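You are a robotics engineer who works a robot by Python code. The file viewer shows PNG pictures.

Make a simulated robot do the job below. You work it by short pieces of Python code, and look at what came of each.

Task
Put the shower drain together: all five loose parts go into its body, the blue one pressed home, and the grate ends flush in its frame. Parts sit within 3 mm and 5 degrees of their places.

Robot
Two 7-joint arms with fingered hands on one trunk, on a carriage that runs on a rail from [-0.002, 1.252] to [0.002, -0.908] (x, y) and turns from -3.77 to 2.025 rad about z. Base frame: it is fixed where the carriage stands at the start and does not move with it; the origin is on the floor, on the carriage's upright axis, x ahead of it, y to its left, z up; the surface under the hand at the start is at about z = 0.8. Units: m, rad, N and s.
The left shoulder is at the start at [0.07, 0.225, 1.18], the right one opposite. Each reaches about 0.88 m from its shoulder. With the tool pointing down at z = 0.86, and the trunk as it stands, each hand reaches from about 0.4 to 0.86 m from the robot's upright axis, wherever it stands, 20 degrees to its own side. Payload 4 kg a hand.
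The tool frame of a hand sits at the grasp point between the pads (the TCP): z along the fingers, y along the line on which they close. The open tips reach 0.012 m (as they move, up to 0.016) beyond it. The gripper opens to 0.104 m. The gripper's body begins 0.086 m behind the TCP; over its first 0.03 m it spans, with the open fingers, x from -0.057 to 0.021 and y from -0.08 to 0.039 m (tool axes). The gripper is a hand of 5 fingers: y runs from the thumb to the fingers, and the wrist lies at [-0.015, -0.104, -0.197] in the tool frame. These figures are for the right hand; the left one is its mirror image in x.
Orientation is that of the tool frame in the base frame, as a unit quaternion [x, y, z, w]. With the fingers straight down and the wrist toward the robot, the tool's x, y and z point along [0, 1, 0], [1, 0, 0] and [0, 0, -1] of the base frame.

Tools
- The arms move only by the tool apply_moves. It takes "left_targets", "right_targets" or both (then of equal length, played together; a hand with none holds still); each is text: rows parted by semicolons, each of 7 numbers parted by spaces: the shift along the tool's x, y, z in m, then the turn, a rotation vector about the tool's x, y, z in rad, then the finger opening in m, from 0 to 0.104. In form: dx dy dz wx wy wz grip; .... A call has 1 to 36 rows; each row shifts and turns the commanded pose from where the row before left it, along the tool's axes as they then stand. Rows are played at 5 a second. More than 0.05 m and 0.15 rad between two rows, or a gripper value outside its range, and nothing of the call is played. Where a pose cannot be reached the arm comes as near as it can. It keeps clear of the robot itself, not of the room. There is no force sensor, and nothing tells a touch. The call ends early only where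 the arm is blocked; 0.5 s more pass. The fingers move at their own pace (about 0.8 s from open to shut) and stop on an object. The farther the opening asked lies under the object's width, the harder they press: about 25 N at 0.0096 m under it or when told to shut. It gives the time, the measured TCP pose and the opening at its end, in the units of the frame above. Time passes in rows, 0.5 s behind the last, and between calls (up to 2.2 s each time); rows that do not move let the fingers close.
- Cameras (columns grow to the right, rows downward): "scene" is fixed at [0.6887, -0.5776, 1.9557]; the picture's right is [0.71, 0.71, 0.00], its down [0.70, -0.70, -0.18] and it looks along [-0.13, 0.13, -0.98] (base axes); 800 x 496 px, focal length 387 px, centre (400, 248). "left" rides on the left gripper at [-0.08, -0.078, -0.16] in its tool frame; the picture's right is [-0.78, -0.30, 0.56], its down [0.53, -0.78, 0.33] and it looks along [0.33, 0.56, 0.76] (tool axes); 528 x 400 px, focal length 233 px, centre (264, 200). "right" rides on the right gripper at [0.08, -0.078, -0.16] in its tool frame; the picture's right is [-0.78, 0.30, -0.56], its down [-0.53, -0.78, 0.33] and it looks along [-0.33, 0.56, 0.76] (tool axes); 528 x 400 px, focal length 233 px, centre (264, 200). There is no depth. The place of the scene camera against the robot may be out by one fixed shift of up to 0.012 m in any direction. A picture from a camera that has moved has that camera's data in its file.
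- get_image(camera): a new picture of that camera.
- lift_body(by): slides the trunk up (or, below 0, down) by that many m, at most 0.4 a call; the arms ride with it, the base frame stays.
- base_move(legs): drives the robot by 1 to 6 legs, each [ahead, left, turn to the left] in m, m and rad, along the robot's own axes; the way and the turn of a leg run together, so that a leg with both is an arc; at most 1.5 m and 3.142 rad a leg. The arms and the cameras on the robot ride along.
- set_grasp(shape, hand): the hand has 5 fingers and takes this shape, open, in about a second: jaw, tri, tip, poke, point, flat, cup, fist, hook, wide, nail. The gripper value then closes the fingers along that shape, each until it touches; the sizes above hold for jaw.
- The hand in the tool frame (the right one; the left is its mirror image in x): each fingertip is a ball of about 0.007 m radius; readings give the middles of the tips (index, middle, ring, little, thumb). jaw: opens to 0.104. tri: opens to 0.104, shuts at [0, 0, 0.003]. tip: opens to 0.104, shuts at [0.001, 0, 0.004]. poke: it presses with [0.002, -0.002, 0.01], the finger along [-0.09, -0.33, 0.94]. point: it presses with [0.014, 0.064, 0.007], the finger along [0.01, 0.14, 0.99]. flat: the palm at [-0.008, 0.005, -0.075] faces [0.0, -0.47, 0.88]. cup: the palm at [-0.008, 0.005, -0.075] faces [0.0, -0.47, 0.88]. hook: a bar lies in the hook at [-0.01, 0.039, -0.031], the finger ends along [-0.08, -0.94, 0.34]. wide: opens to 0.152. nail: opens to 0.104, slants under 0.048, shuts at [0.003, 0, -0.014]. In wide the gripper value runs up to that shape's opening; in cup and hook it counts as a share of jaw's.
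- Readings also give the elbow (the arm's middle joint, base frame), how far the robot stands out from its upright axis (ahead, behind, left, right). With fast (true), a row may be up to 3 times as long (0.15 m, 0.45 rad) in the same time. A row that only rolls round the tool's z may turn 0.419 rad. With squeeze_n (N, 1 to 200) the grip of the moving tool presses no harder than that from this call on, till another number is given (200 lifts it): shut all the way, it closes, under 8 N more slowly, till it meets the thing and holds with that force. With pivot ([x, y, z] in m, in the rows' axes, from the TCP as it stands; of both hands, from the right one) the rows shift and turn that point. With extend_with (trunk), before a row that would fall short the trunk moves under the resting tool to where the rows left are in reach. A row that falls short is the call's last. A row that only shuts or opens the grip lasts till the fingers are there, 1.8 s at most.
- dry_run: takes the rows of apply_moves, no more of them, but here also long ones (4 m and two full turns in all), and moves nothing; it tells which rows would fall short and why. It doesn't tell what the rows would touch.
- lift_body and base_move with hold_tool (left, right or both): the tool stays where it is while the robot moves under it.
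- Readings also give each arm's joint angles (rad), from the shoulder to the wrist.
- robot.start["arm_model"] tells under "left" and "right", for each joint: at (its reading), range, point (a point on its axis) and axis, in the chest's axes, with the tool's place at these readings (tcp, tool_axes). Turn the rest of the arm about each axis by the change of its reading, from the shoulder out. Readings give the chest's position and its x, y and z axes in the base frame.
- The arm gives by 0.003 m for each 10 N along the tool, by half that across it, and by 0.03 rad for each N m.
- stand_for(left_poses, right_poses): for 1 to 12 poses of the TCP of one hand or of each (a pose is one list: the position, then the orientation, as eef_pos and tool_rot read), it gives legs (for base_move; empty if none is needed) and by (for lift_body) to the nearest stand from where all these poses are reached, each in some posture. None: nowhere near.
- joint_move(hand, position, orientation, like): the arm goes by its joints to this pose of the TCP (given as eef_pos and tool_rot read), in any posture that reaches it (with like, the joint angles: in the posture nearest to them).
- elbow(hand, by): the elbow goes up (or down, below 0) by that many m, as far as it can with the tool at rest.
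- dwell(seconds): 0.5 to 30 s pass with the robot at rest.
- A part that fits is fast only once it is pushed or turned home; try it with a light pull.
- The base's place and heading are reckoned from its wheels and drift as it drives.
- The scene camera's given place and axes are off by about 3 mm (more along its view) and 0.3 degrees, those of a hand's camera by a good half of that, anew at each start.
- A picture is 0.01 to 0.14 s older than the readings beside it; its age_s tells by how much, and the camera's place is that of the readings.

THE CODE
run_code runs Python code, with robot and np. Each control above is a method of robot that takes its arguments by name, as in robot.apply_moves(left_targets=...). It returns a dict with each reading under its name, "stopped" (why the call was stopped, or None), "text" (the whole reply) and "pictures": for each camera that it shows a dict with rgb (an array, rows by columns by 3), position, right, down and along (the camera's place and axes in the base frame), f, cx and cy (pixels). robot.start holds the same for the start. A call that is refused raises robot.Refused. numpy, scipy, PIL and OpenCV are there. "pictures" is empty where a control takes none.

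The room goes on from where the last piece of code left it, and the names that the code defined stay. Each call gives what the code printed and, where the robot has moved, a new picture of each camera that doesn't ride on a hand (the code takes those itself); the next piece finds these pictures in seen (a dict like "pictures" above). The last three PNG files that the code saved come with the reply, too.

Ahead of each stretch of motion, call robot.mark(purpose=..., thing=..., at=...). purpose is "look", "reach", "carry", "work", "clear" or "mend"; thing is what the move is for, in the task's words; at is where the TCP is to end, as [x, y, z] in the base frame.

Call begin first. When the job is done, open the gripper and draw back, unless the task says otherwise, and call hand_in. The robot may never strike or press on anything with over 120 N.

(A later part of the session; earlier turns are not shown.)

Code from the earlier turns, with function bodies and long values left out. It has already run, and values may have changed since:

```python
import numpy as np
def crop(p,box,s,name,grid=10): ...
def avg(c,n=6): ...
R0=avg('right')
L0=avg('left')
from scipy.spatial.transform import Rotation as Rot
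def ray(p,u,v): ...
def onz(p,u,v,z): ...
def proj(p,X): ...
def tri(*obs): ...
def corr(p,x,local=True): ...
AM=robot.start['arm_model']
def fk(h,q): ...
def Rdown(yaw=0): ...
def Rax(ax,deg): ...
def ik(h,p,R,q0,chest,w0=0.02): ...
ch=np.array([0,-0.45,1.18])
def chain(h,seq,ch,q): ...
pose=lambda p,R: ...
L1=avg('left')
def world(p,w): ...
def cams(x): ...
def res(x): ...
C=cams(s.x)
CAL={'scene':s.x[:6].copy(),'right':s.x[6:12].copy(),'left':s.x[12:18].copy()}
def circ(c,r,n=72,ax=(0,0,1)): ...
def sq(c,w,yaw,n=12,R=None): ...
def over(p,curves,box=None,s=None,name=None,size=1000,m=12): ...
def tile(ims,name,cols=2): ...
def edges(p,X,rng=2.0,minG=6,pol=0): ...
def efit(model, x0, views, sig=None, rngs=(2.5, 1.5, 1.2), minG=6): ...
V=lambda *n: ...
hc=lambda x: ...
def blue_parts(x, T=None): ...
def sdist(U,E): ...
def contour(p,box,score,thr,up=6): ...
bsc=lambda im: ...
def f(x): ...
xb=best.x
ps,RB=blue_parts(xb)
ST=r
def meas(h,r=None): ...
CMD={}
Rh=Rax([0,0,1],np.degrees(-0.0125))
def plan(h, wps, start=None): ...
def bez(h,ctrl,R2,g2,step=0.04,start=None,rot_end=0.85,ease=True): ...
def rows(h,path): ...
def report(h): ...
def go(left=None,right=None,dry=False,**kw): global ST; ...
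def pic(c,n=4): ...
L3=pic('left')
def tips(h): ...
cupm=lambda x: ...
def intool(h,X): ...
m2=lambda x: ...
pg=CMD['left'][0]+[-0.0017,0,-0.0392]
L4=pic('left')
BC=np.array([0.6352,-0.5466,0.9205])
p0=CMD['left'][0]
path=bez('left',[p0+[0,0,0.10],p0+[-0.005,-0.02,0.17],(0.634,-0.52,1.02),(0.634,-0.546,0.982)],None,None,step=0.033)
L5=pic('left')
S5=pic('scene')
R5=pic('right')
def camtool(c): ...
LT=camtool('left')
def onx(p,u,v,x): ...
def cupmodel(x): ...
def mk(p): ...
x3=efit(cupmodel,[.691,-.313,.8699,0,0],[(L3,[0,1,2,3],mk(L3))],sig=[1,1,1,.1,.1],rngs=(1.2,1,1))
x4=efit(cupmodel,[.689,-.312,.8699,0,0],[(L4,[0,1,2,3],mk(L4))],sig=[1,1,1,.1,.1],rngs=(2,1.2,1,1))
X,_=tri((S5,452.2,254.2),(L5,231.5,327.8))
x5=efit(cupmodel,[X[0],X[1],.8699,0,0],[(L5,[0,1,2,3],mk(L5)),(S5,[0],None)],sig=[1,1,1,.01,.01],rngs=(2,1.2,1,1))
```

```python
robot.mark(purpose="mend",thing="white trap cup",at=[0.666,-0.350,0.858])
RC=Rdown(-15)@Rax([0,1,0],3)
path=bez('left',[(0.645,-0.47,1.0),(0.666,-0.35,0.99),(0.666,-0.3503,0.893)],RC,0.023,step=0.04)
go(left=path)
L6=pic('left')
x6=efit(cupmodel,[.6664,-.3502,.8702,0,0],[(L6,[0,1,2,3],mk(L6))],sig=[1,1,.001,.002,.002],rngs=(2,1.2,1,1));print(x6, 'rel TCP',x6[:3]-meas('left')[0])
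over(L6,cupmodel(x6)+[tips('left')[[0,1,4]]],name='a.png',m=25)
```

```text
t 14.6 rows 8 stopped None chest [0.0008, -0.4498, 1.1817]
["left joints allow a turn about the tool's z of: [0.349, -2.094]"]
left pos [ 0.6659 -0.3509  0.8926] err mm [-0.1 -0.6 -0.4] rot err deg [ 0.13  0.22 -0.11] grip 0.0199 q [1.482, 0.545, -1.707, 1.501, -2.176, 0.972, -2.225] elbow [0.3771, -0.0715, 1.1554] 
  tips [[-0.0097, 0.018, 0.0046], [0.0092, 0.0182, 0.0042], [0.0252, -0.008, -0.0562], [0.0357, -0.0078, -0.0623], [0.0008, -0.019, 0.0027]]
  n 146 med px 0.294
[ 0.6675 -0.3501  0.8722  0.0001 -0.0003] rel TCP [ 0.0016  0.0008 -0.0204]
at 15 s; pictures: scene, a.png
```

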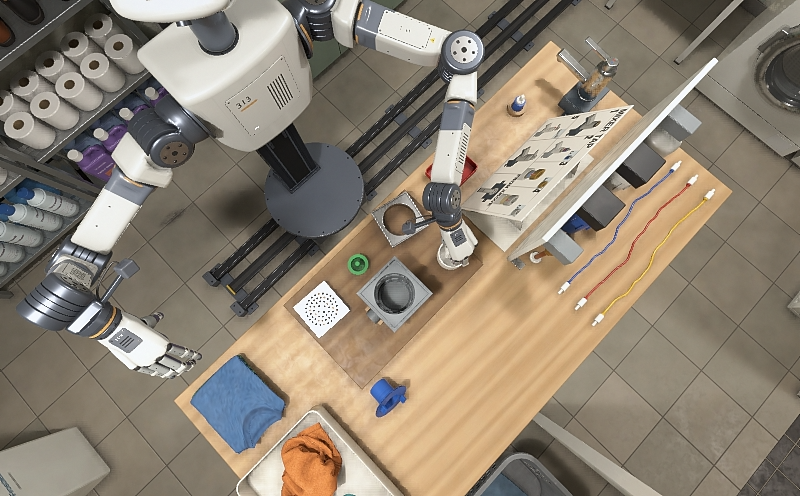

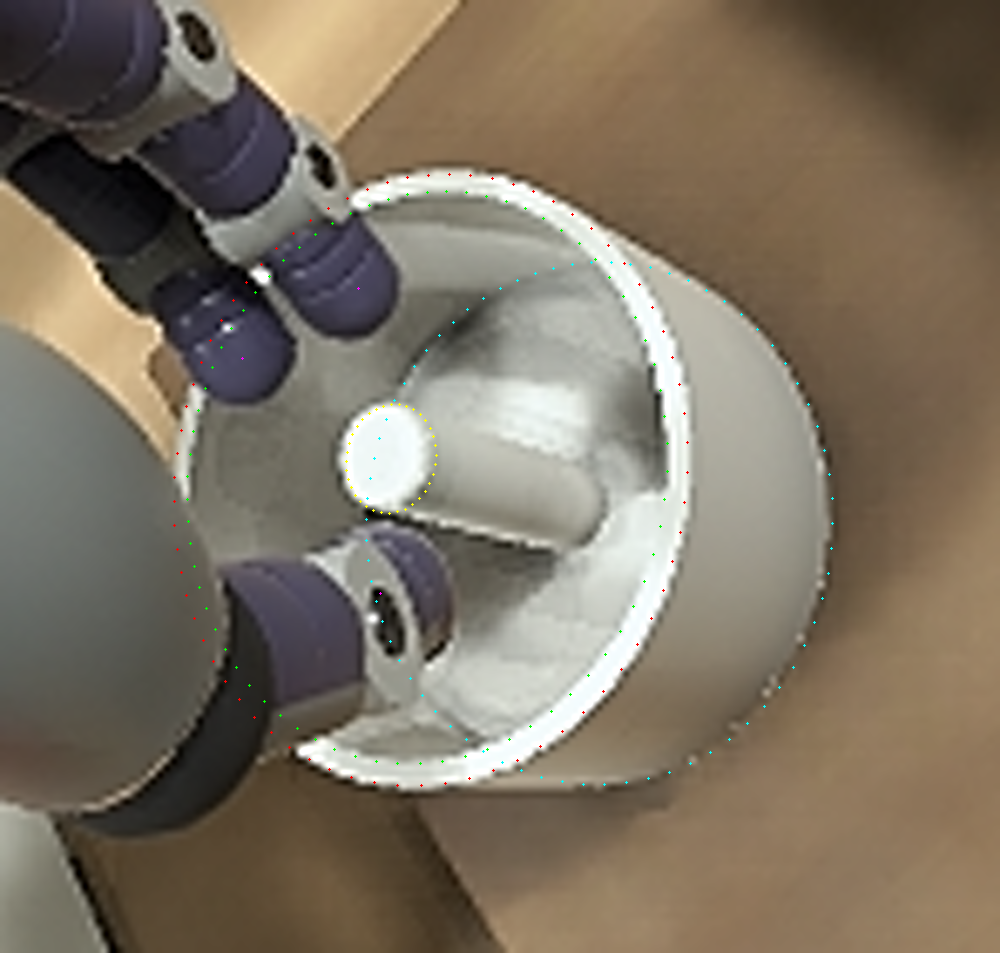

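```python
def cupm2(x):
    c=x[:3];return [circ(c,x[3],120),circ(c,x[4],120),circ(c+[0,0,x[5]],x[6],36),circ(c-[0,0,x[7]],x[3]-.0003,120)]
for nm,p,xx in(('L6',L6,[.6675,-.3501]),('L3',L3,[.691,-.313]),('L5',L5,[.6664,-.3502])):
    x=efit(cupm2,[*xx,.8702,.040,.037,.004,.007,.051],[(p,[0,1,2,3],mk(p))],sig=[1,1,.00001,.01,.01,.01,.01,.01],rngs=(1.5,1.2,1,1));print(nm,x)
    if nm=='L6':x6=x;print('rel',x[:3]-meas('left')[0]);over(L6,cupm2(x),name='a.png')
```

```text
n 273 med px 0.121
L6 [ 0.6686 -0.3495  0.8702  0.0403  0.0371  0.0048  0.0068  0.048 ]
rel [ 0.0027  0.0014 -0.0224]
  n 291 med px 0.124
L3 [ 0.6895 -0.3142  0.8702  0.0401  0.0369  0.0046  0.0069  0.0479]
  n 335 med px 0.123
L5 [ 0.6663 -0.3506  0.8702  0.0406  0.0369  0.0048  0.0069  0.0479]
at 15 s; pictures: a.png
```

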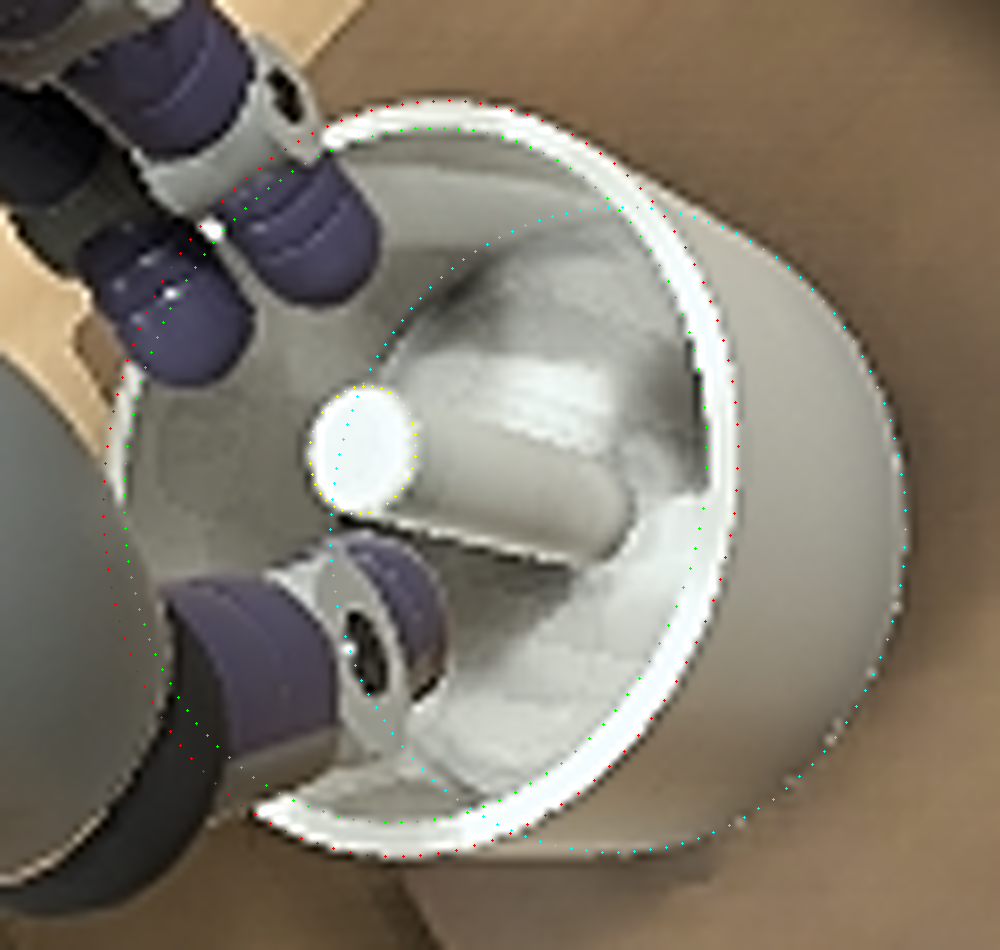

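```python
pg=CMD['left'][0]+[0.0016,0.0015,-0.0316]
go(left=plan('left',[(pg+[0,0,0.018],None,None,1),(pg,None,None,2),(None,None,0.0,1)]),squeeze_n=6)
L7=pic('left')
go(left=plan('left',[(pg+[0,0,0.010],None,None,2)]))
L8=pic('left')
def cupT(x):
    a=Rot.from_rotvec([x[3],x[4],0]).as_matrix()[:,2];c=x[:3]
    return [circ(c,.0403,120,a),circ(c,.037,120,a),circ(c+a*.0047,.0069,36,a),circ(c-a*.048,.040,120,a)]
x7=efit(cupT,[.6686,-.3495,.8702,0,0],[(L7,[0,1,2,3],mk(L7))],sig=[1,1,1,.1,.1],rngs=(2,1.2,1,1));print(x7)
p=meas('left')[0]
x8=efit(cupT,[p[0]+.001,p[1],p[2]+.0093,0,0],[(L8,[0,1,2,3],mk(L8))],sig=[1,1,1,.1,.1],rngs=(2.5,1.5,1,1));print(x8,x8[:3]-p)
tile([over(L7,cupT(x7),box=(210,170,350,310),size=700),over(L8,cupT(x8),box=(210,170,350,310),size=700)],'a.png')
```

```text
t 16.7 rows 4 stopped None chest [0.0008, -0.4497, 1.1817]
["left joints allow a turn about the tool's z of: [0.349, -2.094]"]
left pos [ 0.6662 -0.3519  0.8601] err mm [-1.4 -3.1 -1.3] rot err deg [ 0.13  0.22 -0.11] grip 0.0024 q [1.431, 0.531, -1.724, 1.47, -2.229, 0.929, -2.203] elbow [0.376, -0.0748, 1.1334] 
  tips [[-0.0091, 0.0082, 0.0039], [0.0083, 0.0135, 0.0053], [0.0252, -0.0067, -0.0585], [0.0357, -0.0081, -0.063], [-0.0006, -0.009, 0.0031]]
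t 17.5 rows 2 stopped None chest [0.0008, -0.4497, 1.1817]
["left joints allow a turn about the tool's z of: [0.349, -2.094]"]
left pos [ 0.6665 -0.3494  0.8708] err mm [-1.1 -0.6 -0.6] rot err deg [ 0.13  0.22 -0.11] grip 0.0002 q [1.449, 0.538, -1.719, 1.478, -2.21, 0.941, -2.213] elbow [0.375, -0.0725, 1.1392] 
  tips [[-0.0082, 0.0059, 0.0034], [0.0083, 0.0135, 0.0053], [0.0247, -0.0041, -0.0626], [0.0359, -0.0072, -0.0676], [-0.0016, -0.0093, 0.0038]]
  n 243 med px 0.126
[ 0.6675 -0.35    0.8697  0.0025  0.    ]
  n 239 med px 0.123
[ 0.6682 -0.3493  0.88   -0.0308  0.0015] [0.0017 0.0001 0.0092]
at 18 s; pictures: scene, a.png
```

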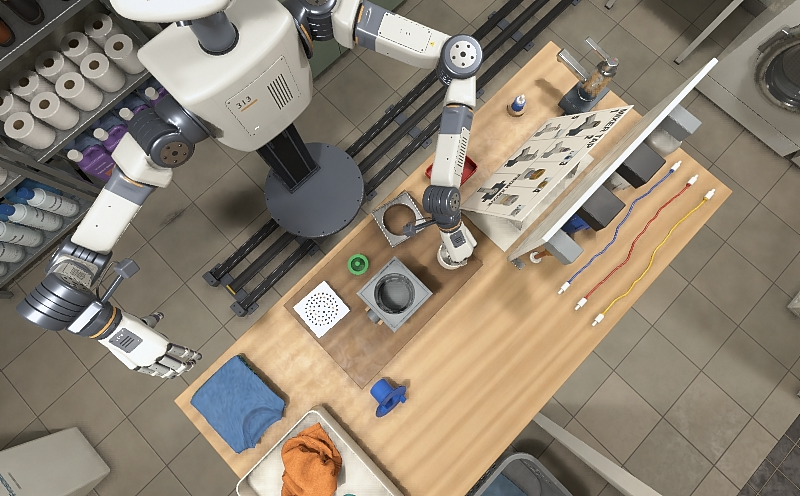

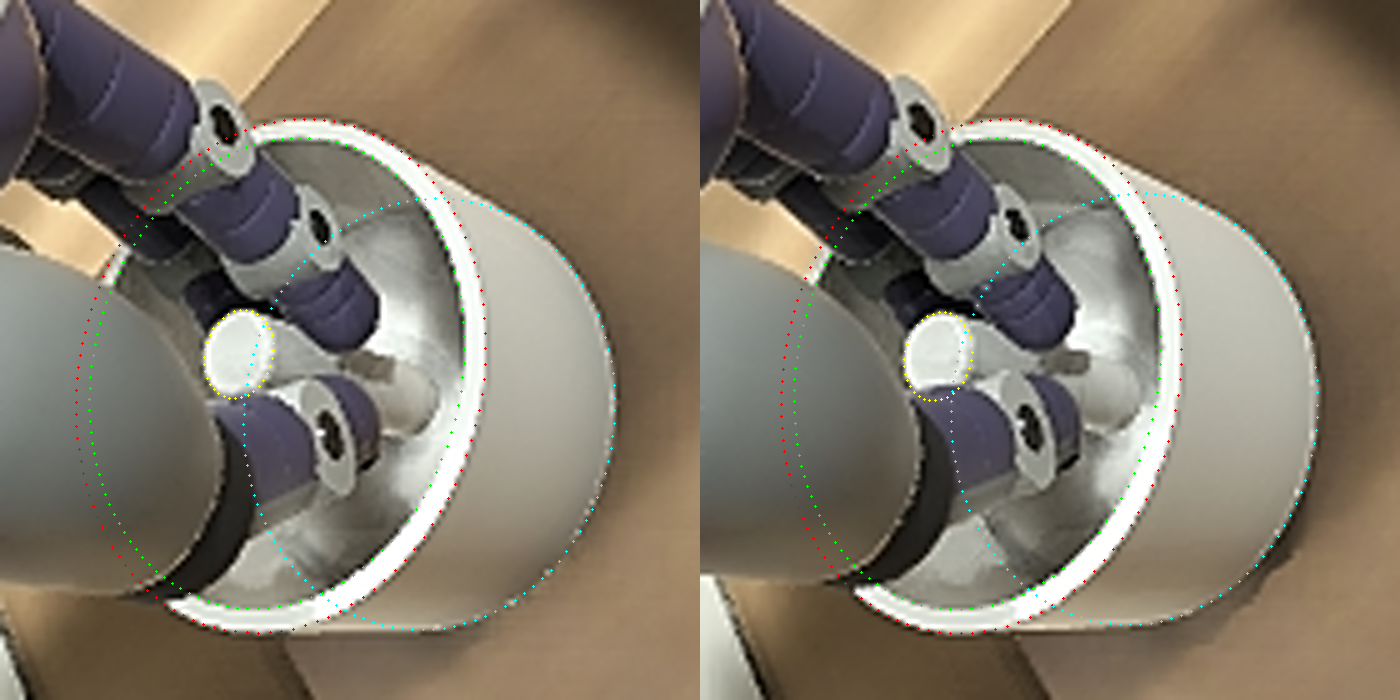

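```python
def uncorr(p,c):
    x=CAL[c];A2=np.array([p['right'],p['down'],p['along']]).T;A=A2@Rot.from_rotvec(x[3:6]).as_matrix().T
    return np.array(p['position'])-A@x[:3],A
AL=Rdown(0).T@np.array([L0['right'],L0['down'],L0['along']]).T;AR=Rdown(0).T@np.array([R0['right'],R0['down'],R0['along']]).T
print(AL,AR)
def tcpcam(p,c):
    o,A=uncorr(p,c);R=A@(AL if c=='left' else AR).T;return o-R@np.array([-.08 if c=='left' else .08,-.078,-.16]),R
for nm,p,cm in(('L3',L3,[.6912,-.3117,.905]),('L4',L4,[.6895,-.3117,.8658]),('L5',L5,[.634,-.546,.982]),('L6',L6,[.666,-.3503,.893]),('L7',L7,pg),('L8',L8,pg+[0,0,.01])):
    print(nm,((tcpcam(p,'left')[0]-cm)*1000).round(1))
print('fk',fk('left',ST['left_joint angles'])[0]@Rh.T+ST['chest position']-CMD['left'][0])
for i in range(3):
    r=robot.get_image(camera='left');print(r['pictures']['left']['position'],r.get('left_eef_pos'),r.get('left_fingertips'))
tile([crop(L7,(240,205,310,275),10,'b.png'),crop(L8,(240,205,310,275),10,'b.png')],'a.png')
```

```text
[[-0.7764  0.5347  0.3334]
 [-0.2956 -0.7764  0.5566]
 [ 0.5565  0.3336  0.7609]] [[-0.776  -0.5353 -0.3337]
 [ 0.2962 -0.7763  0.5564]
 [-0.5569  0.3329  0.7609]]
L3 [-0.5 -0.7  0.4]
L4 [-2.5  0.7 -0.1]
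L5 [-2.5  0.5  1.2]
L6 [-0.1 -0.2  0.3]
L7 [-1.8 -1.7  0. ]
L8 [-1.3 -1.4  0.9]
fk [-0.0004  0.      0.0016]
[ 0.5686 -0.4156  1.028 ] None None
[ 0.5686 -0.4156  1.028 ] None None
[ 0.5686 -0.4156  1.028 ] None None
at 18 s; pictures: b.png, a.png
```

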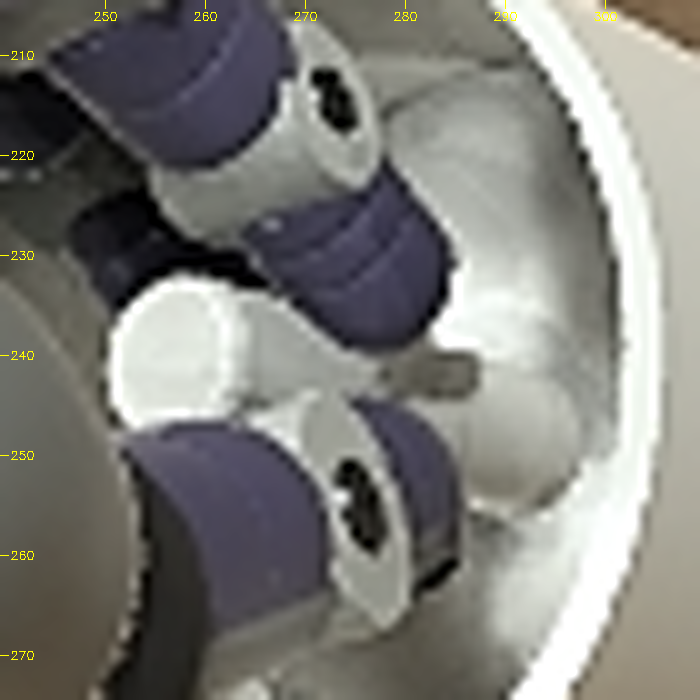

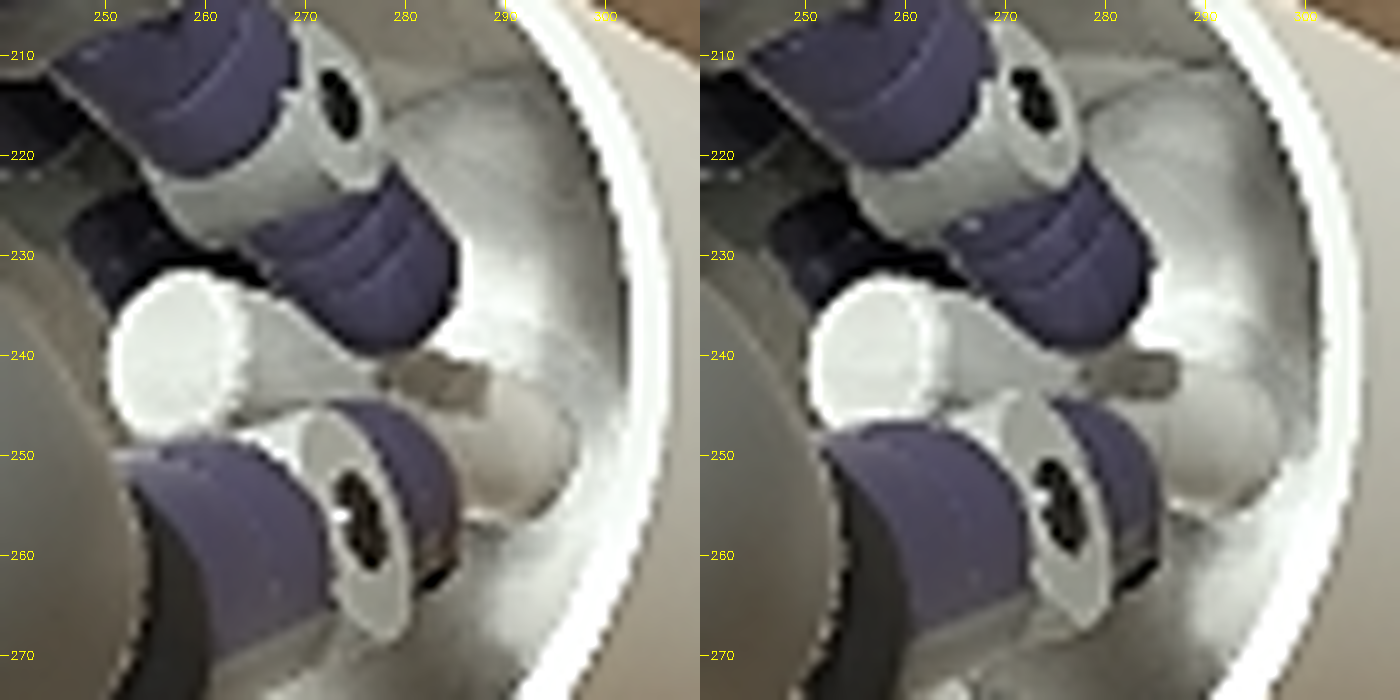

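```python
ST=robot.dwell(seconds=2);report('left')
L9=pic('left')
x9=efit(cupT,x8,[(L9,[0,1,2,3],mk(L9))],sig=[1,1,1,.1,.1],rngs=(2.5,1.5,1,1));print(x9,x8)
tile([crop(L8,(240,205,310,275),10,'b.png'),crop(L9,(240,205,310,275),10,'b.png')],'a.png')
```

```text
left pos [ 0.6665 -0.3494  0.8706] err mm [-1.1 -0.6 -0.8] rot err deg [ 0.13  0.22 -0.11] grip 0.002 q [1.447, 0.536, -1.717, 1.478, -2.21, 0.941, -2.215] elbow [0.375, -0.0725, 1.1392] 
  tips [[-0.0082, 0.0059, 0.0034], [0.0083, 0.0135, 0.0053], [0.0247, -0.0041, -0.0626], [0.0372, -0.0065, -0.0683], [-0.0016, -0.0093, 0.0038]]
  n 237 med px 0.125
[ 0.6682 -0.3493  0.88   -0.0273  0.02  ] [ 0.6682 -0.3493  0.88   -0.0308  0.0015]
at 20 s; pictures: scene, b.png, a.png
```

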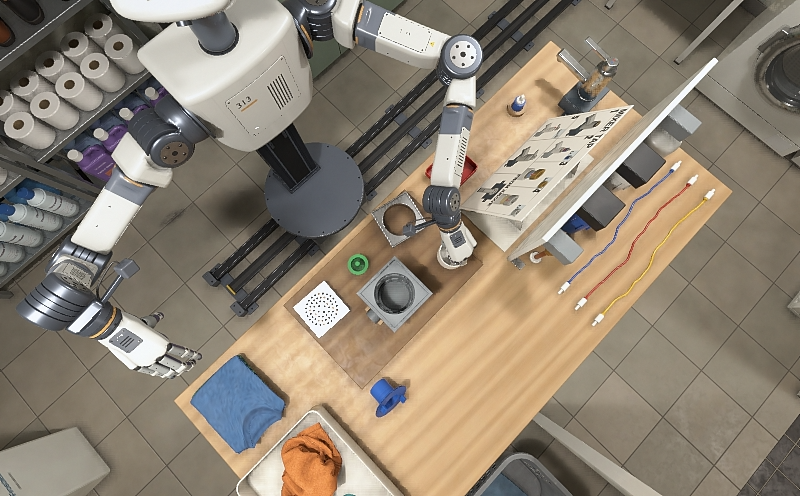

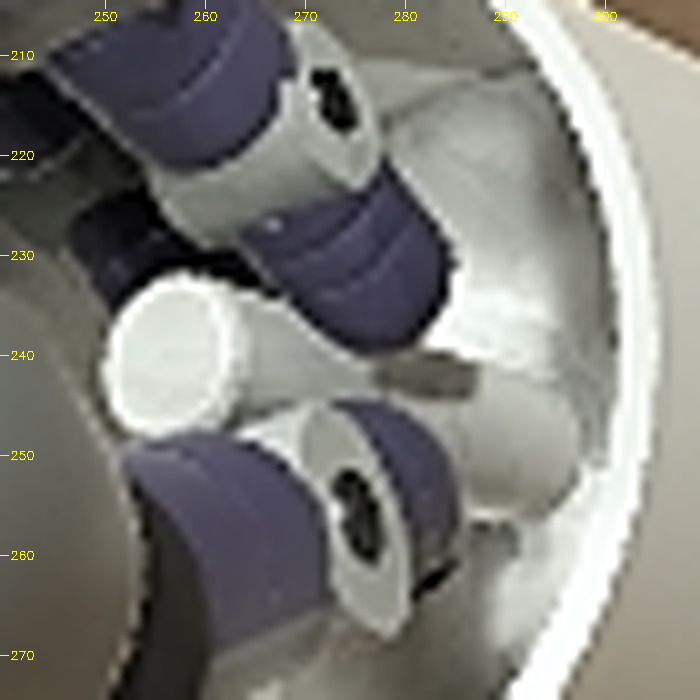

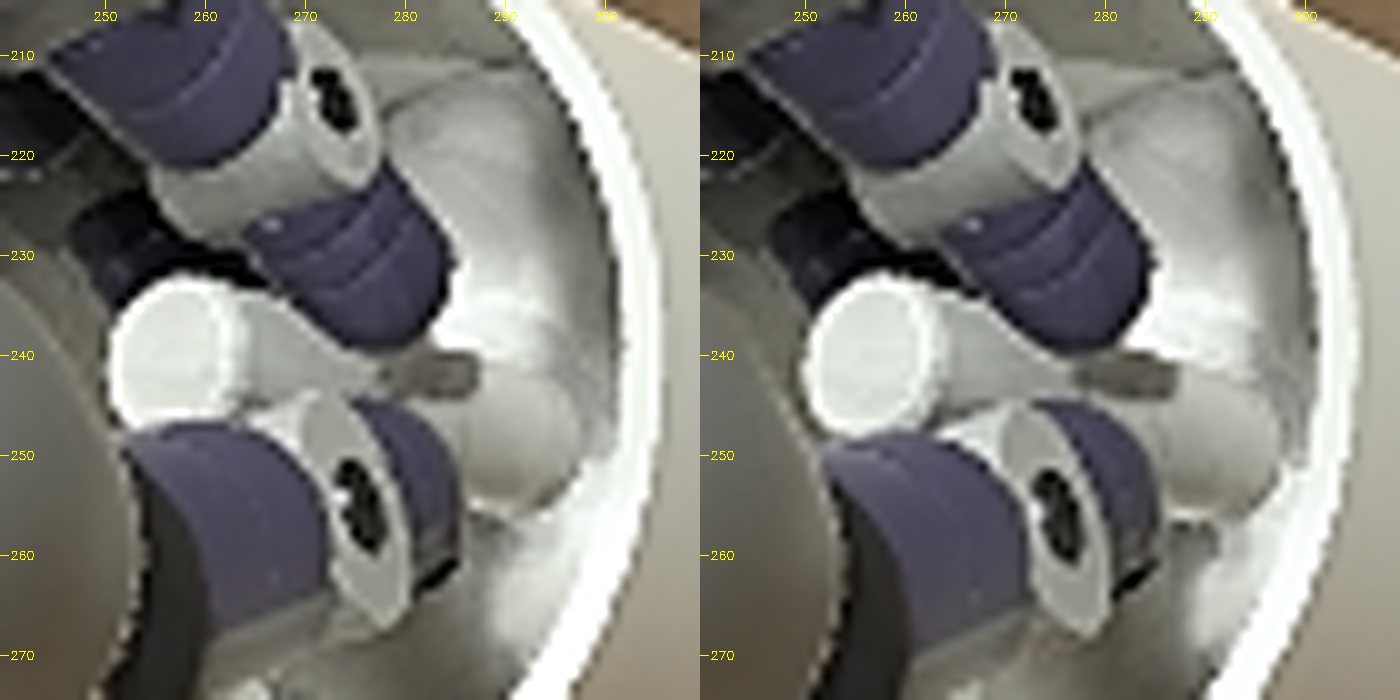

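```python
robot.mark(purpose="carry",thing="white trap cup",at=[0.634,-0.546,0.863])
p0=CMD['left'][0]
path=bez('left',[p0+[0,0,0.07],p0+[-0.003,-0.02,0.13],(0.634,-0.53,1.0),(0.635,-0.5465,0.968)],None,None,step=0.024)
print(np.array([q[0] for q in path]))
go(left=path)
L10=pic('left');S10=pic('scene')
p,R=tcpcam(L10,'left')
x10=efit(cupT,[p[0]+.002,p[1]+.001,p[2]+.0077,-.027,.02],[(L10,[0,1,2,3],mk(L10))],sig=[1,1,1,.1,.1],rngs=(2.5,1.5,1,1));print(x10,x10[:3]-p,p)
over(L10,cupT(x10)+[circ(BC,.0544),sq(BC,.1436,.3,30)],name='a.png')
```

```text
[[ 0.6676 -0.349   0.8828]
 [ 0.6671 -0.3516  0.9055]
 [ 0.6659 -0.3584  0.9272]
 [ 0.6638 -0.3705  0.9464]
 [ 0.6608 -0.3871  0.9617]
 [ 0.6573 -0.4067  0.9728]
 [ 0.6536 -0.4279  0.9804]
 [ 0.6497 -0.4499  0.985 ]
 [ 0.6458 -0.4723  0.9871]
 [ 0.642  -0.4949  0.9867]
 [ 0.6384 -0.5172  0.9835]
 [ 0.6355 -0.5384  0.9758]
 [ 0.635  -0.5465  0.968 ]]
t 22.7 rows 13 stopped None chest [0.0009, -0.4494, 1.1817]
["left joints allow a turn about the tool's z of: [0.698, -1.222]"]
left pos [ 0.633  -0.5463  0.9673] err mm [-2.   0.2 -0.7] rot err deg [-0.14  0.    0.05] grip 0.0 q [1.597, 0.091, -1.656, 1.332, -2.122, 1.208, -2.035] elbow [0.4133, -0.2183, 1.1878] 
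  tips [[-0.0086, 0.0067, 0.0038], [0.0095, 0.0129, 0.0055], [0.0247, -0.0041, -0.0626], [0.0372, -0.0065, -0.0683], [-0.0001, -0.01, 0.0042]]
  n 243 med px 0.124
[ 0.6334 -0.545   0.9754  0.0039  0.0042] [0.0017 0.0012 0.0075] [ 0.6317 -0.5462  0.9678]
at 23 s; pictures: scene, a.png
```

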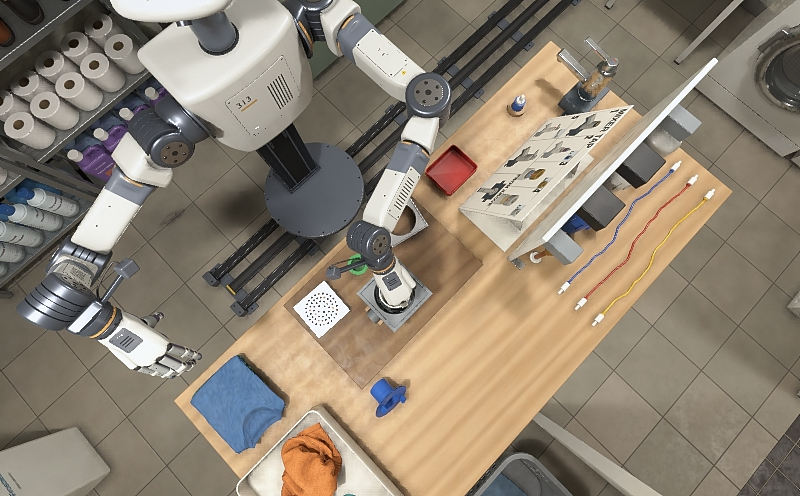

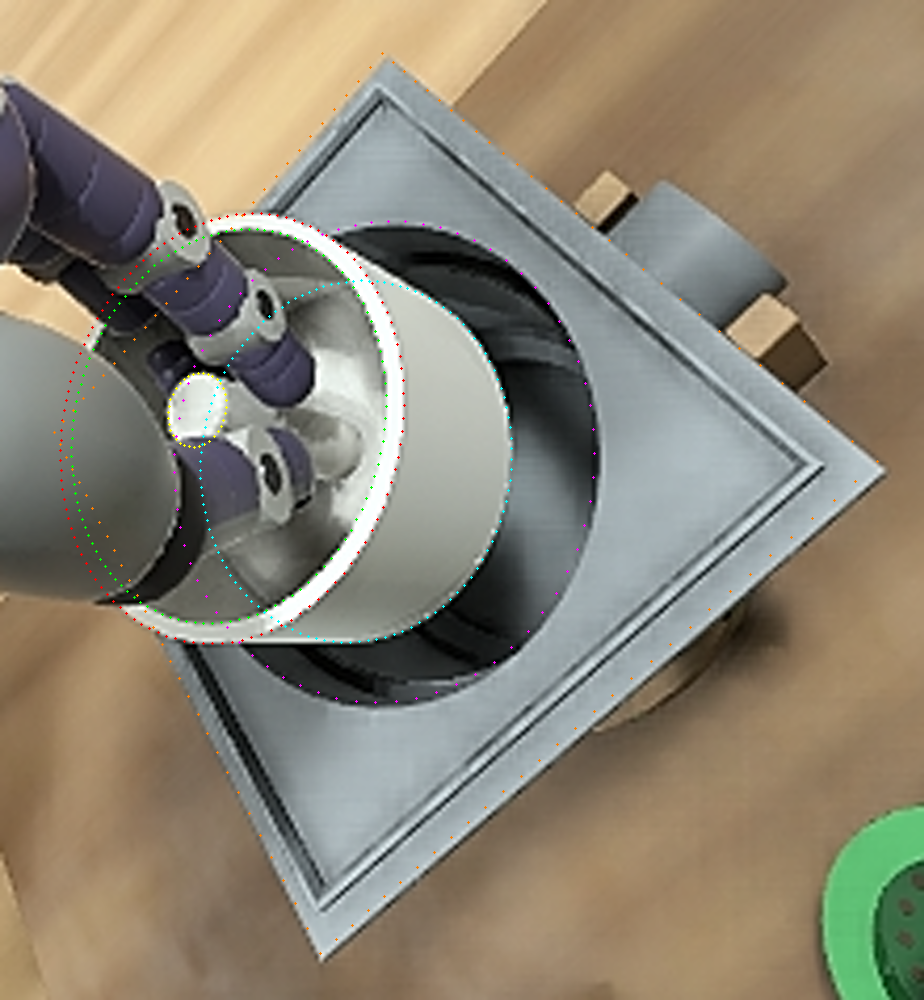

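```python
def lines(c,w,yaw,n=30,m=.06):
    R=Rax([0,0,1],yaw);k=np.array([[1,1,0],[1,-1,0],[-1,-1,0],[-1,1,0],[1,1,0]])*w/2
    return [(k[i]+np.outer(np.linspace(m,1-m,n),k[i+1]-k[i]))@R.T+np.array(c) for i in range(4)]
# full body model from the unobstructed view L5
def bodyfull(x):
    c=x[:3];return [circ(c,x[4],120)]+lines(c,x[5],x[3]*1000)+[circ(c-[0,0,x[6]],x[7],120),circ(c-[0,0,x[8]],x[9],120),circ(c-[0,0,x[8]],x[7],120)]
def vis(p,c,r=.0544):
    def f(i,X,E):
        if i<5:return np.ones(len(X),bool)
        o=np.array(p['position']);t=(c[2]-o[2])/(X[:,2]-o[2]);Q=o+(X-o)*t[:,None];return np.linalg.norm(Q[:,:2]-c[:2],axis=1)<r-.002
    return f
x=efit(bodyfull,[.6345,-.547,.9205,.0003,.0544,.1436,.026,.051,.085,.0415],[(L5,range(8),vis(L5,BC))],sig=[1,1,.00001,1,1,1,.003,.002,.003,.002],rngs=(2.5,1.5,1,1));print(x)
over(L5,bodyfull(x),name='a.png');xbody=x
def bodym(x): return [circ(x[:3],xbody[4],120)]+lines(x[:3],xbody[5],x[3]*1000)
xb10=efit(bodym,[.6345,-.547,.9205,.0003],[(L10,range(5),None)],rngs=(2.5,1.5,1,1));print('body in L10',xb10,'cup-body',x10[:2]-xb10[:2])
```

```text
n 377 med px 0.119
[ 0.6338 -0.5474  0.9205  0.0002  0.0545  0.144   0.0236  0.0499  0.0847  0.0379]
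  n 181 med px 0.122
body in L10 [ 0.6341 -0.5465  0.9199  0.    ] cup-body [-0.0007  0.0014]
at 23 s; pictures: a.png
```

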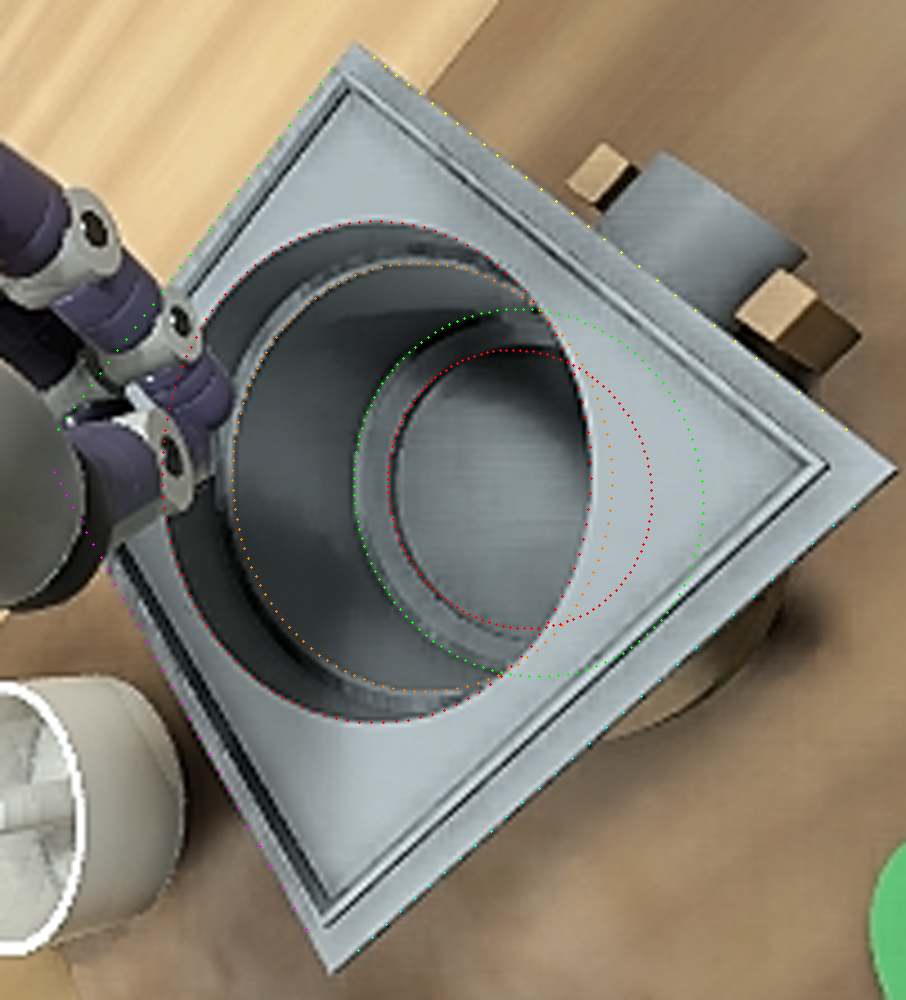

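```python
tile([crop(L5,(300,205,375,305),8,'b.png'),crop(L1,(365,215,440,290),10,'b.png')],'a.png')
def back(p,uvs,cxy,zs):
    for z in zs:
        Q=np.array([onz(p,u,v,z) for u,v in uvs]);r=np.linalg.norm(Q[:,:2]-cxy,axis=1);print(z,r.round(4))
crop(R0,(235,160,285,210),16,'c.png')
```

```text
at 23 s; pictures: b.png, a.png, c.png
```

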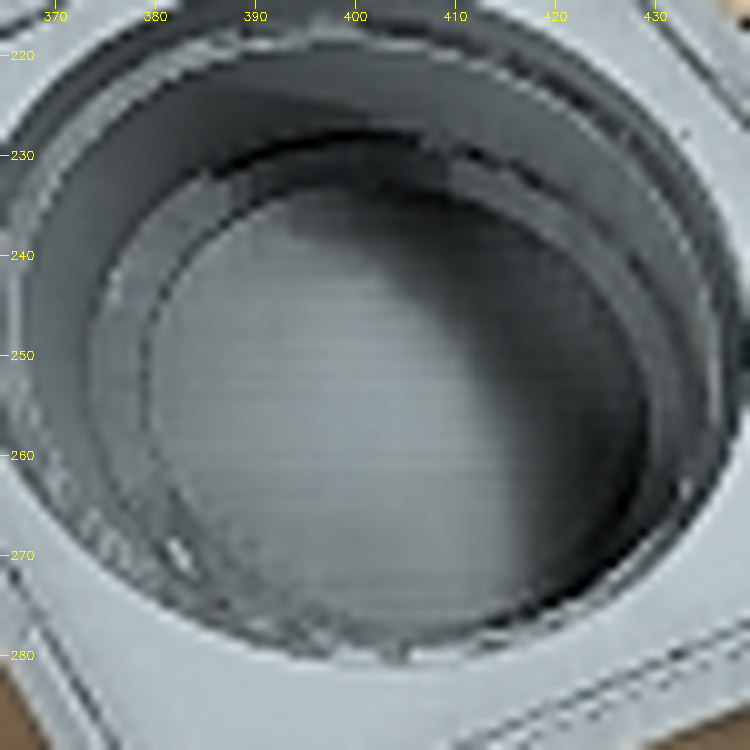

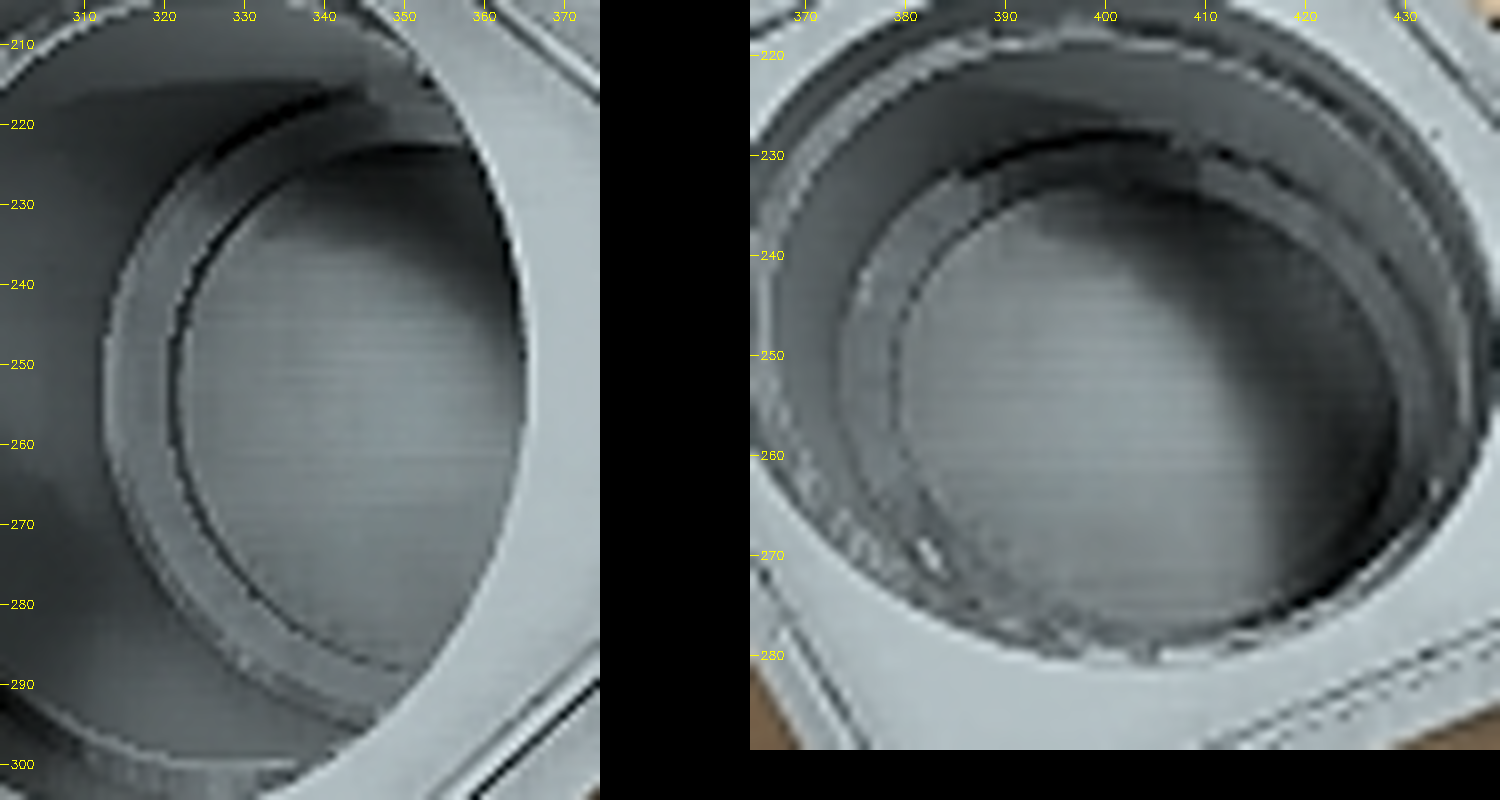

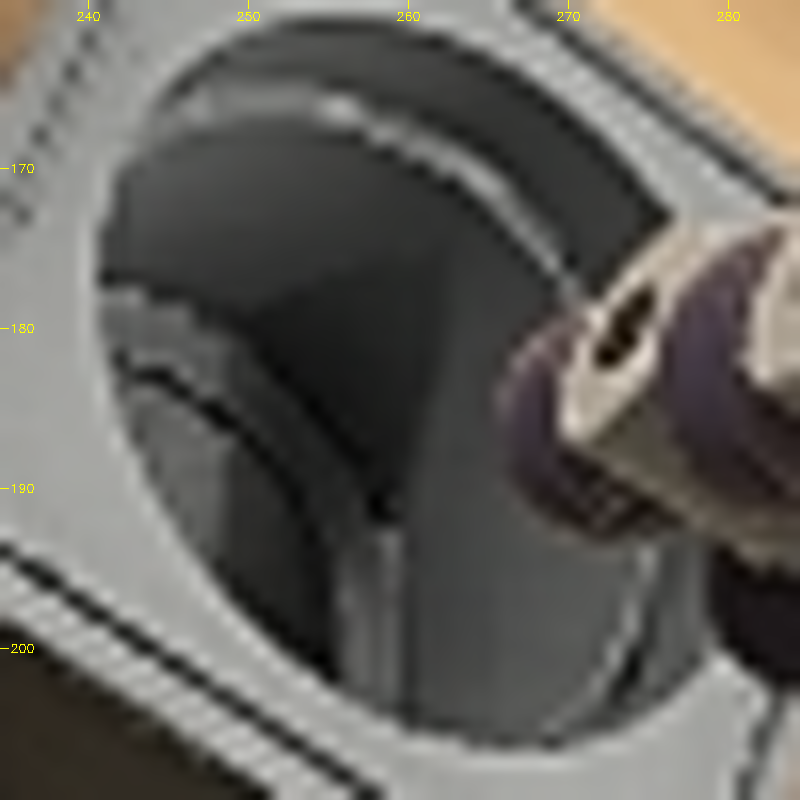

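```python
u5=np.array([(400,147),(300,172),(235,208),(190,305),(172,400),(183,500),(222,585),(300,643),(395,667)])/8+[300,205]
u1=np.array([(143,370),(165,280),(250,208),(350,185),(450,194),(550,243),(648,410),(615,520)])/10+[365,215]
u0=np.array([(150,372),(215,405),(275,455)])/16+[235,160]
for z in(.836,.832,.828,.826,.824,.822):
    print(z,*[np.linalg.norm(np.array([onz(p,u,v,z) for u,v in U])[:,:2]-c,axis=1).round(4) for p,U,c in((L5,u5,xbody[:2]),(C['L1'],u1,BC[:2]),(C['R0'],u0,BC[:2]))])
```

```text
0.836 [0.0389 0.0377 0.0387 0.0357 0.0365 0.0389 0.0415 0.0412 0.0406] [0.0398 0.0404 0.0395 0.0388 0.0395 0.0402 0.0413 0.0407] [0.037  0.0363 0.0365]
0.832 [0.0395 0.0391 0.0406 0.038  0.0388 0.041  0.0431 0.0421 0.0408] [0.0405 0.0413 0.0405 0.0398 0.0403 0.0407 0.0412 0.0404] [0.0394 0.0393 0.0398]
0.828 [0.0402 0.0405 0.0425 0.0403 0.041  0.043  0.0447 0.0432 0.0412] [0.0412 0.0422 0.0415 0.0407 0.0411 0.0412 0.0412 0.0402] [0.0419 0.0423 0.0431]
0.826 [0.0406 0.0413 0.0435 0.0414 0.0422 0.044  0.0456 0.0437 0.0414] [0.0415 0.0427 0.042  0.0412 0.0414 0.0415 0.0412 0.04  ] [0.0431 0.0438 0.0447]
0.824 [0.041  0.042  0.0445 0.0425 0.0433 0.0451 0.0464 0.0443 0.0417] [0.0419 0.0431 0.0425 0.0416 0.0418 0.0417 0.0412 0.0399] [0.0445 0.0453 0.0464]
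0.822 [0.0414 0.0428 0.0455 0.0437 0.0445 0.0461 0.0473 0.0449 0.0419] [0.0422 0.0436 0.043  0.0421 0.0422 0.042  0.0412 0.0398] [0.0458 0.0468 0.048 ]
at 23 s; pictures: none, as the robot has not moved
```

```python
p0=CMD['left'][0]+[0.0007,-0.0014,0]
go(left=plan('left',[((p0[0],p0[1],0.955),None,None,1),((p0[0],p0[1],0.885),None,None,4),((p0[0],p0[1],0.8685),None,None,3)]))
L11=pic('left')
p,R=tcpcam(L11,'left');print(p)
xb11=efit(bodym,xb10,[(L11,range(5),None)],rngs=(3,1.5,1,1));print('body',xb11)
mv=lambda i,X,E:vis(L11,xb11[:3])(9,X,E)
x11=efit(cupT,[p[0]+.0017,p[1]+.0012,p[2]+.0075,0,0],[(L11,[0,1,2],mv)],sig=[1,1,1,.03,.03],rngs=(2.5,1.5,1,1));print(x11,x11[:3]-p,'cup-body',x11[:3]-xb11[:3])
over(L11,cupT(x11)[:3]+bodym(xb11),name='a.png')
```

```text
t 24.6 rows 8 stopped None chest [0.0002, -0.449, 1.1795]
["left joints allow a turn about the tool's z of: [0.698, -1.047]"]
left pos [ 0.6354 -0.5498  0.8701] err mm [-0.3 -1.9  1.6] rot err deg [-0.16 -0.16 -0.05] grip 0.0 q [1.454, 0.059, -1.752, 1.255, -2.253, 1.077, -1.969] elbow [0.4104, -0.2306, 1.1368] 
  tips [[-0.0081, 0.0062, 0.0044], [0.0091, 0.0123, 0.0055], [0.0247, -0.0041, -0.0626], [0.0372, -0.0065, -0.0683], [-0.0001, -0.01, 0.0042]]
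[ 0.6347 -0.5489  0.8711]
  n 150 med px 0.107
body [ 0.635  -0.5478  0.9198  0.0001]
  n 108 med px 0.135
[ 0.6356 -0.5475  0.8789 -0.0046 -0.0096] [0.001  0.0014 0.0079] cup-body [ 0.0007  0.0003 -0.0409]
at 25 s; pictures: scene, a.png
```

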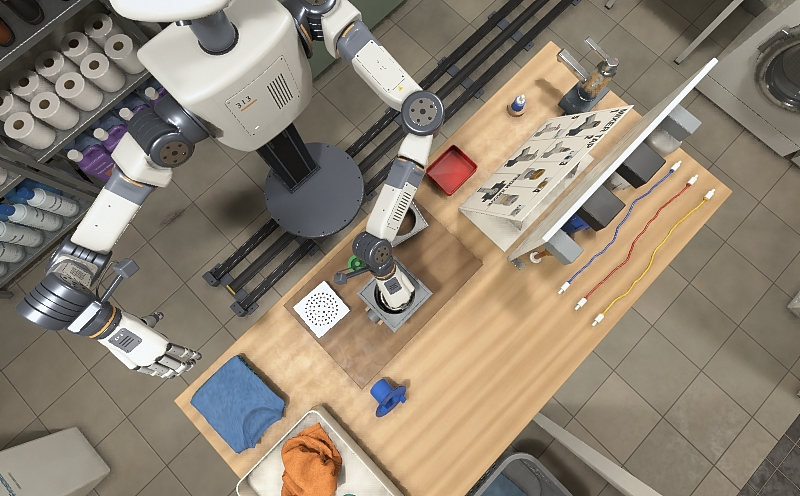

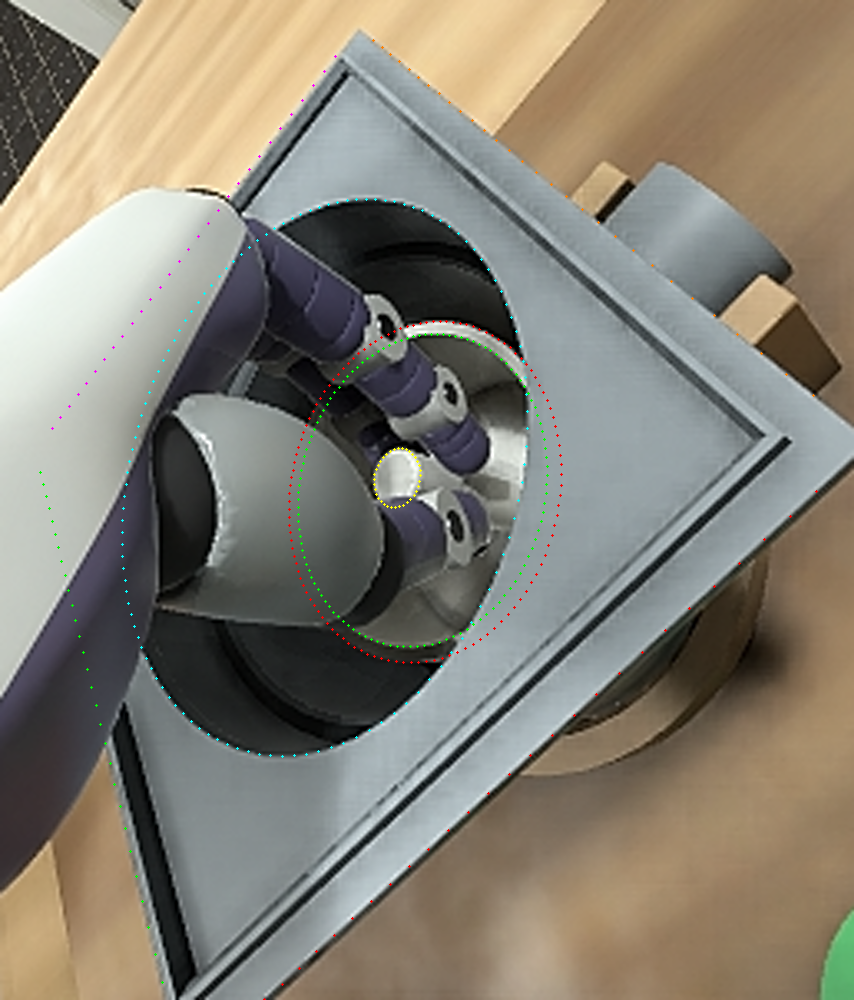

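```python
print('tub',tri((C['S0'],318,405),(C['R1'],230,145)))
aB=RB[:,2];cB=xb[:3]
zt=np.array([0,0,-1.]);zt=zt-aB*(zt@aB);zt/=np.linalg.norm(zt);RG=np.array([aB,np.cross(zt,aB),zt]).T
gB=cB-.026*aB+.004*zt;preB=gB-.07*zt;print(gB,preB)
def Rup(phi):
    c,s=np.cos(np.radians(phi)),np.sin(np.radians(phi));return np.array([[0,0,1.],[s,-c,0],[c,s,0]]).T
chain('right',[('pre',preB,RG),('grasp',gB,RG),('up',gB-.1*zt+[0,0,.02],RG),('hand',(0.635,-0.56,1.0),Rup(100))],ch,np.array(AM['right']['at']))
chain('left',[('wait',(0.60,-0.44,1.08),Rdown(-35)),('hand',(0.635,-0.56,1.035),Rdown(-40)),('in',(0.635,-0.547,0.92),Rdown(-40))],ch,np.array(ST['left_joint angles']))
p0=CMD['left'][0]
l1=plan('left',[(None,None,0.023,1),(p0+[0,0,0.02],None,None,1),(p0+[0,0,0.05],None,None,1),(p0+[0,0,0.085],None,None,1)])
l2=bez('left',[p0+[0,0,0.17],(0.60,-0.44,1.08)],Rdown(-35),0.09,start=l1[-1])
r2=bez('right',[(0.52,-0.82,1.12),preB-0.10*zt,preB],RG,0.085,step=0.04)
print(len(l1),len(l2),len(r2))
hold=lambda h,n:[list(CMD[h])]*n
go(left=l1+l2,right=hold('right',2)+r2,dry=True)
```

```text
tub (array([ 0.7002, -0.9002,  0.8771]), [np.float64(0.0073), np.float64(0.0073)])
[ 0.8112 -0.7547  0.8394] [ 0.7802 -0.7564  0.9021]
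right pre [ 1.03  0.21 -0.56  0.89 -0.14 -1.51  1.9 ] err 0.0 elbow [ 0.37 -0.74  1.02]
right grasp [ 1.17  0.06 -0.6   0.33 -0.18 -1.17  2.  ] err 0.0 elbow [ 0.39 -0.68  1.06]
right up [ 1.05  0.25 -0.55  1.03 -0.12 -1.64  1.84] err 0.0 elbow [ 0.37 -0.75  1.03]
right hand [ 0.54  0.24 -0.02  1.34  1.66 -1.16  0.34] err 0.0 elbow [ 0.26 -0.76  0.91]
left wait [ 1.74  0.48 -1.51  1.62 -1.76  1.15 -2.55] err 0.0 elbow [ 0.38 -0.09  1.23]
left hand [ 1.66  0.13 -1.55  1.25 -1.79  1.05 -2.65] err 0.0 elbow [ 0.41 -0.2   1.21]
left in [ 1.49  0.16 -1.65  1.27 -1.94  0.89 -2.59] err 0.0 elbow [ 0.41 -0.19  1.15]
4 6 16
right hand would fall short: row 14, 15, 16, 17, 18 (row 14: joint 1, 2 at its end (1 is at the shoulder); short by 0.005 m and 0.017 rad; another posture of the arm reaches the last pose; with extend_with the robot looks for a place from which the rows are in reach)
left fingertips at the last pose, as now bent (base frame): [[0.6, -0.451, 1.076], [0.614, -0.44, 1.075], [0.61, -0.417, 1.143], [0.615, -0.406, 1.148], [0.591, -0.435, 1.076]]
right fingertips at the last pose, as now bent (base frame): [[0.791, -0.814, 0.902], [0.776, -0.816, 0.894], [0.759, -0.817, 0.89], [0.737, -0.816, 0.9], [0.779, -0.698, 0.901]]
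at 25 s; pictures: scene
```

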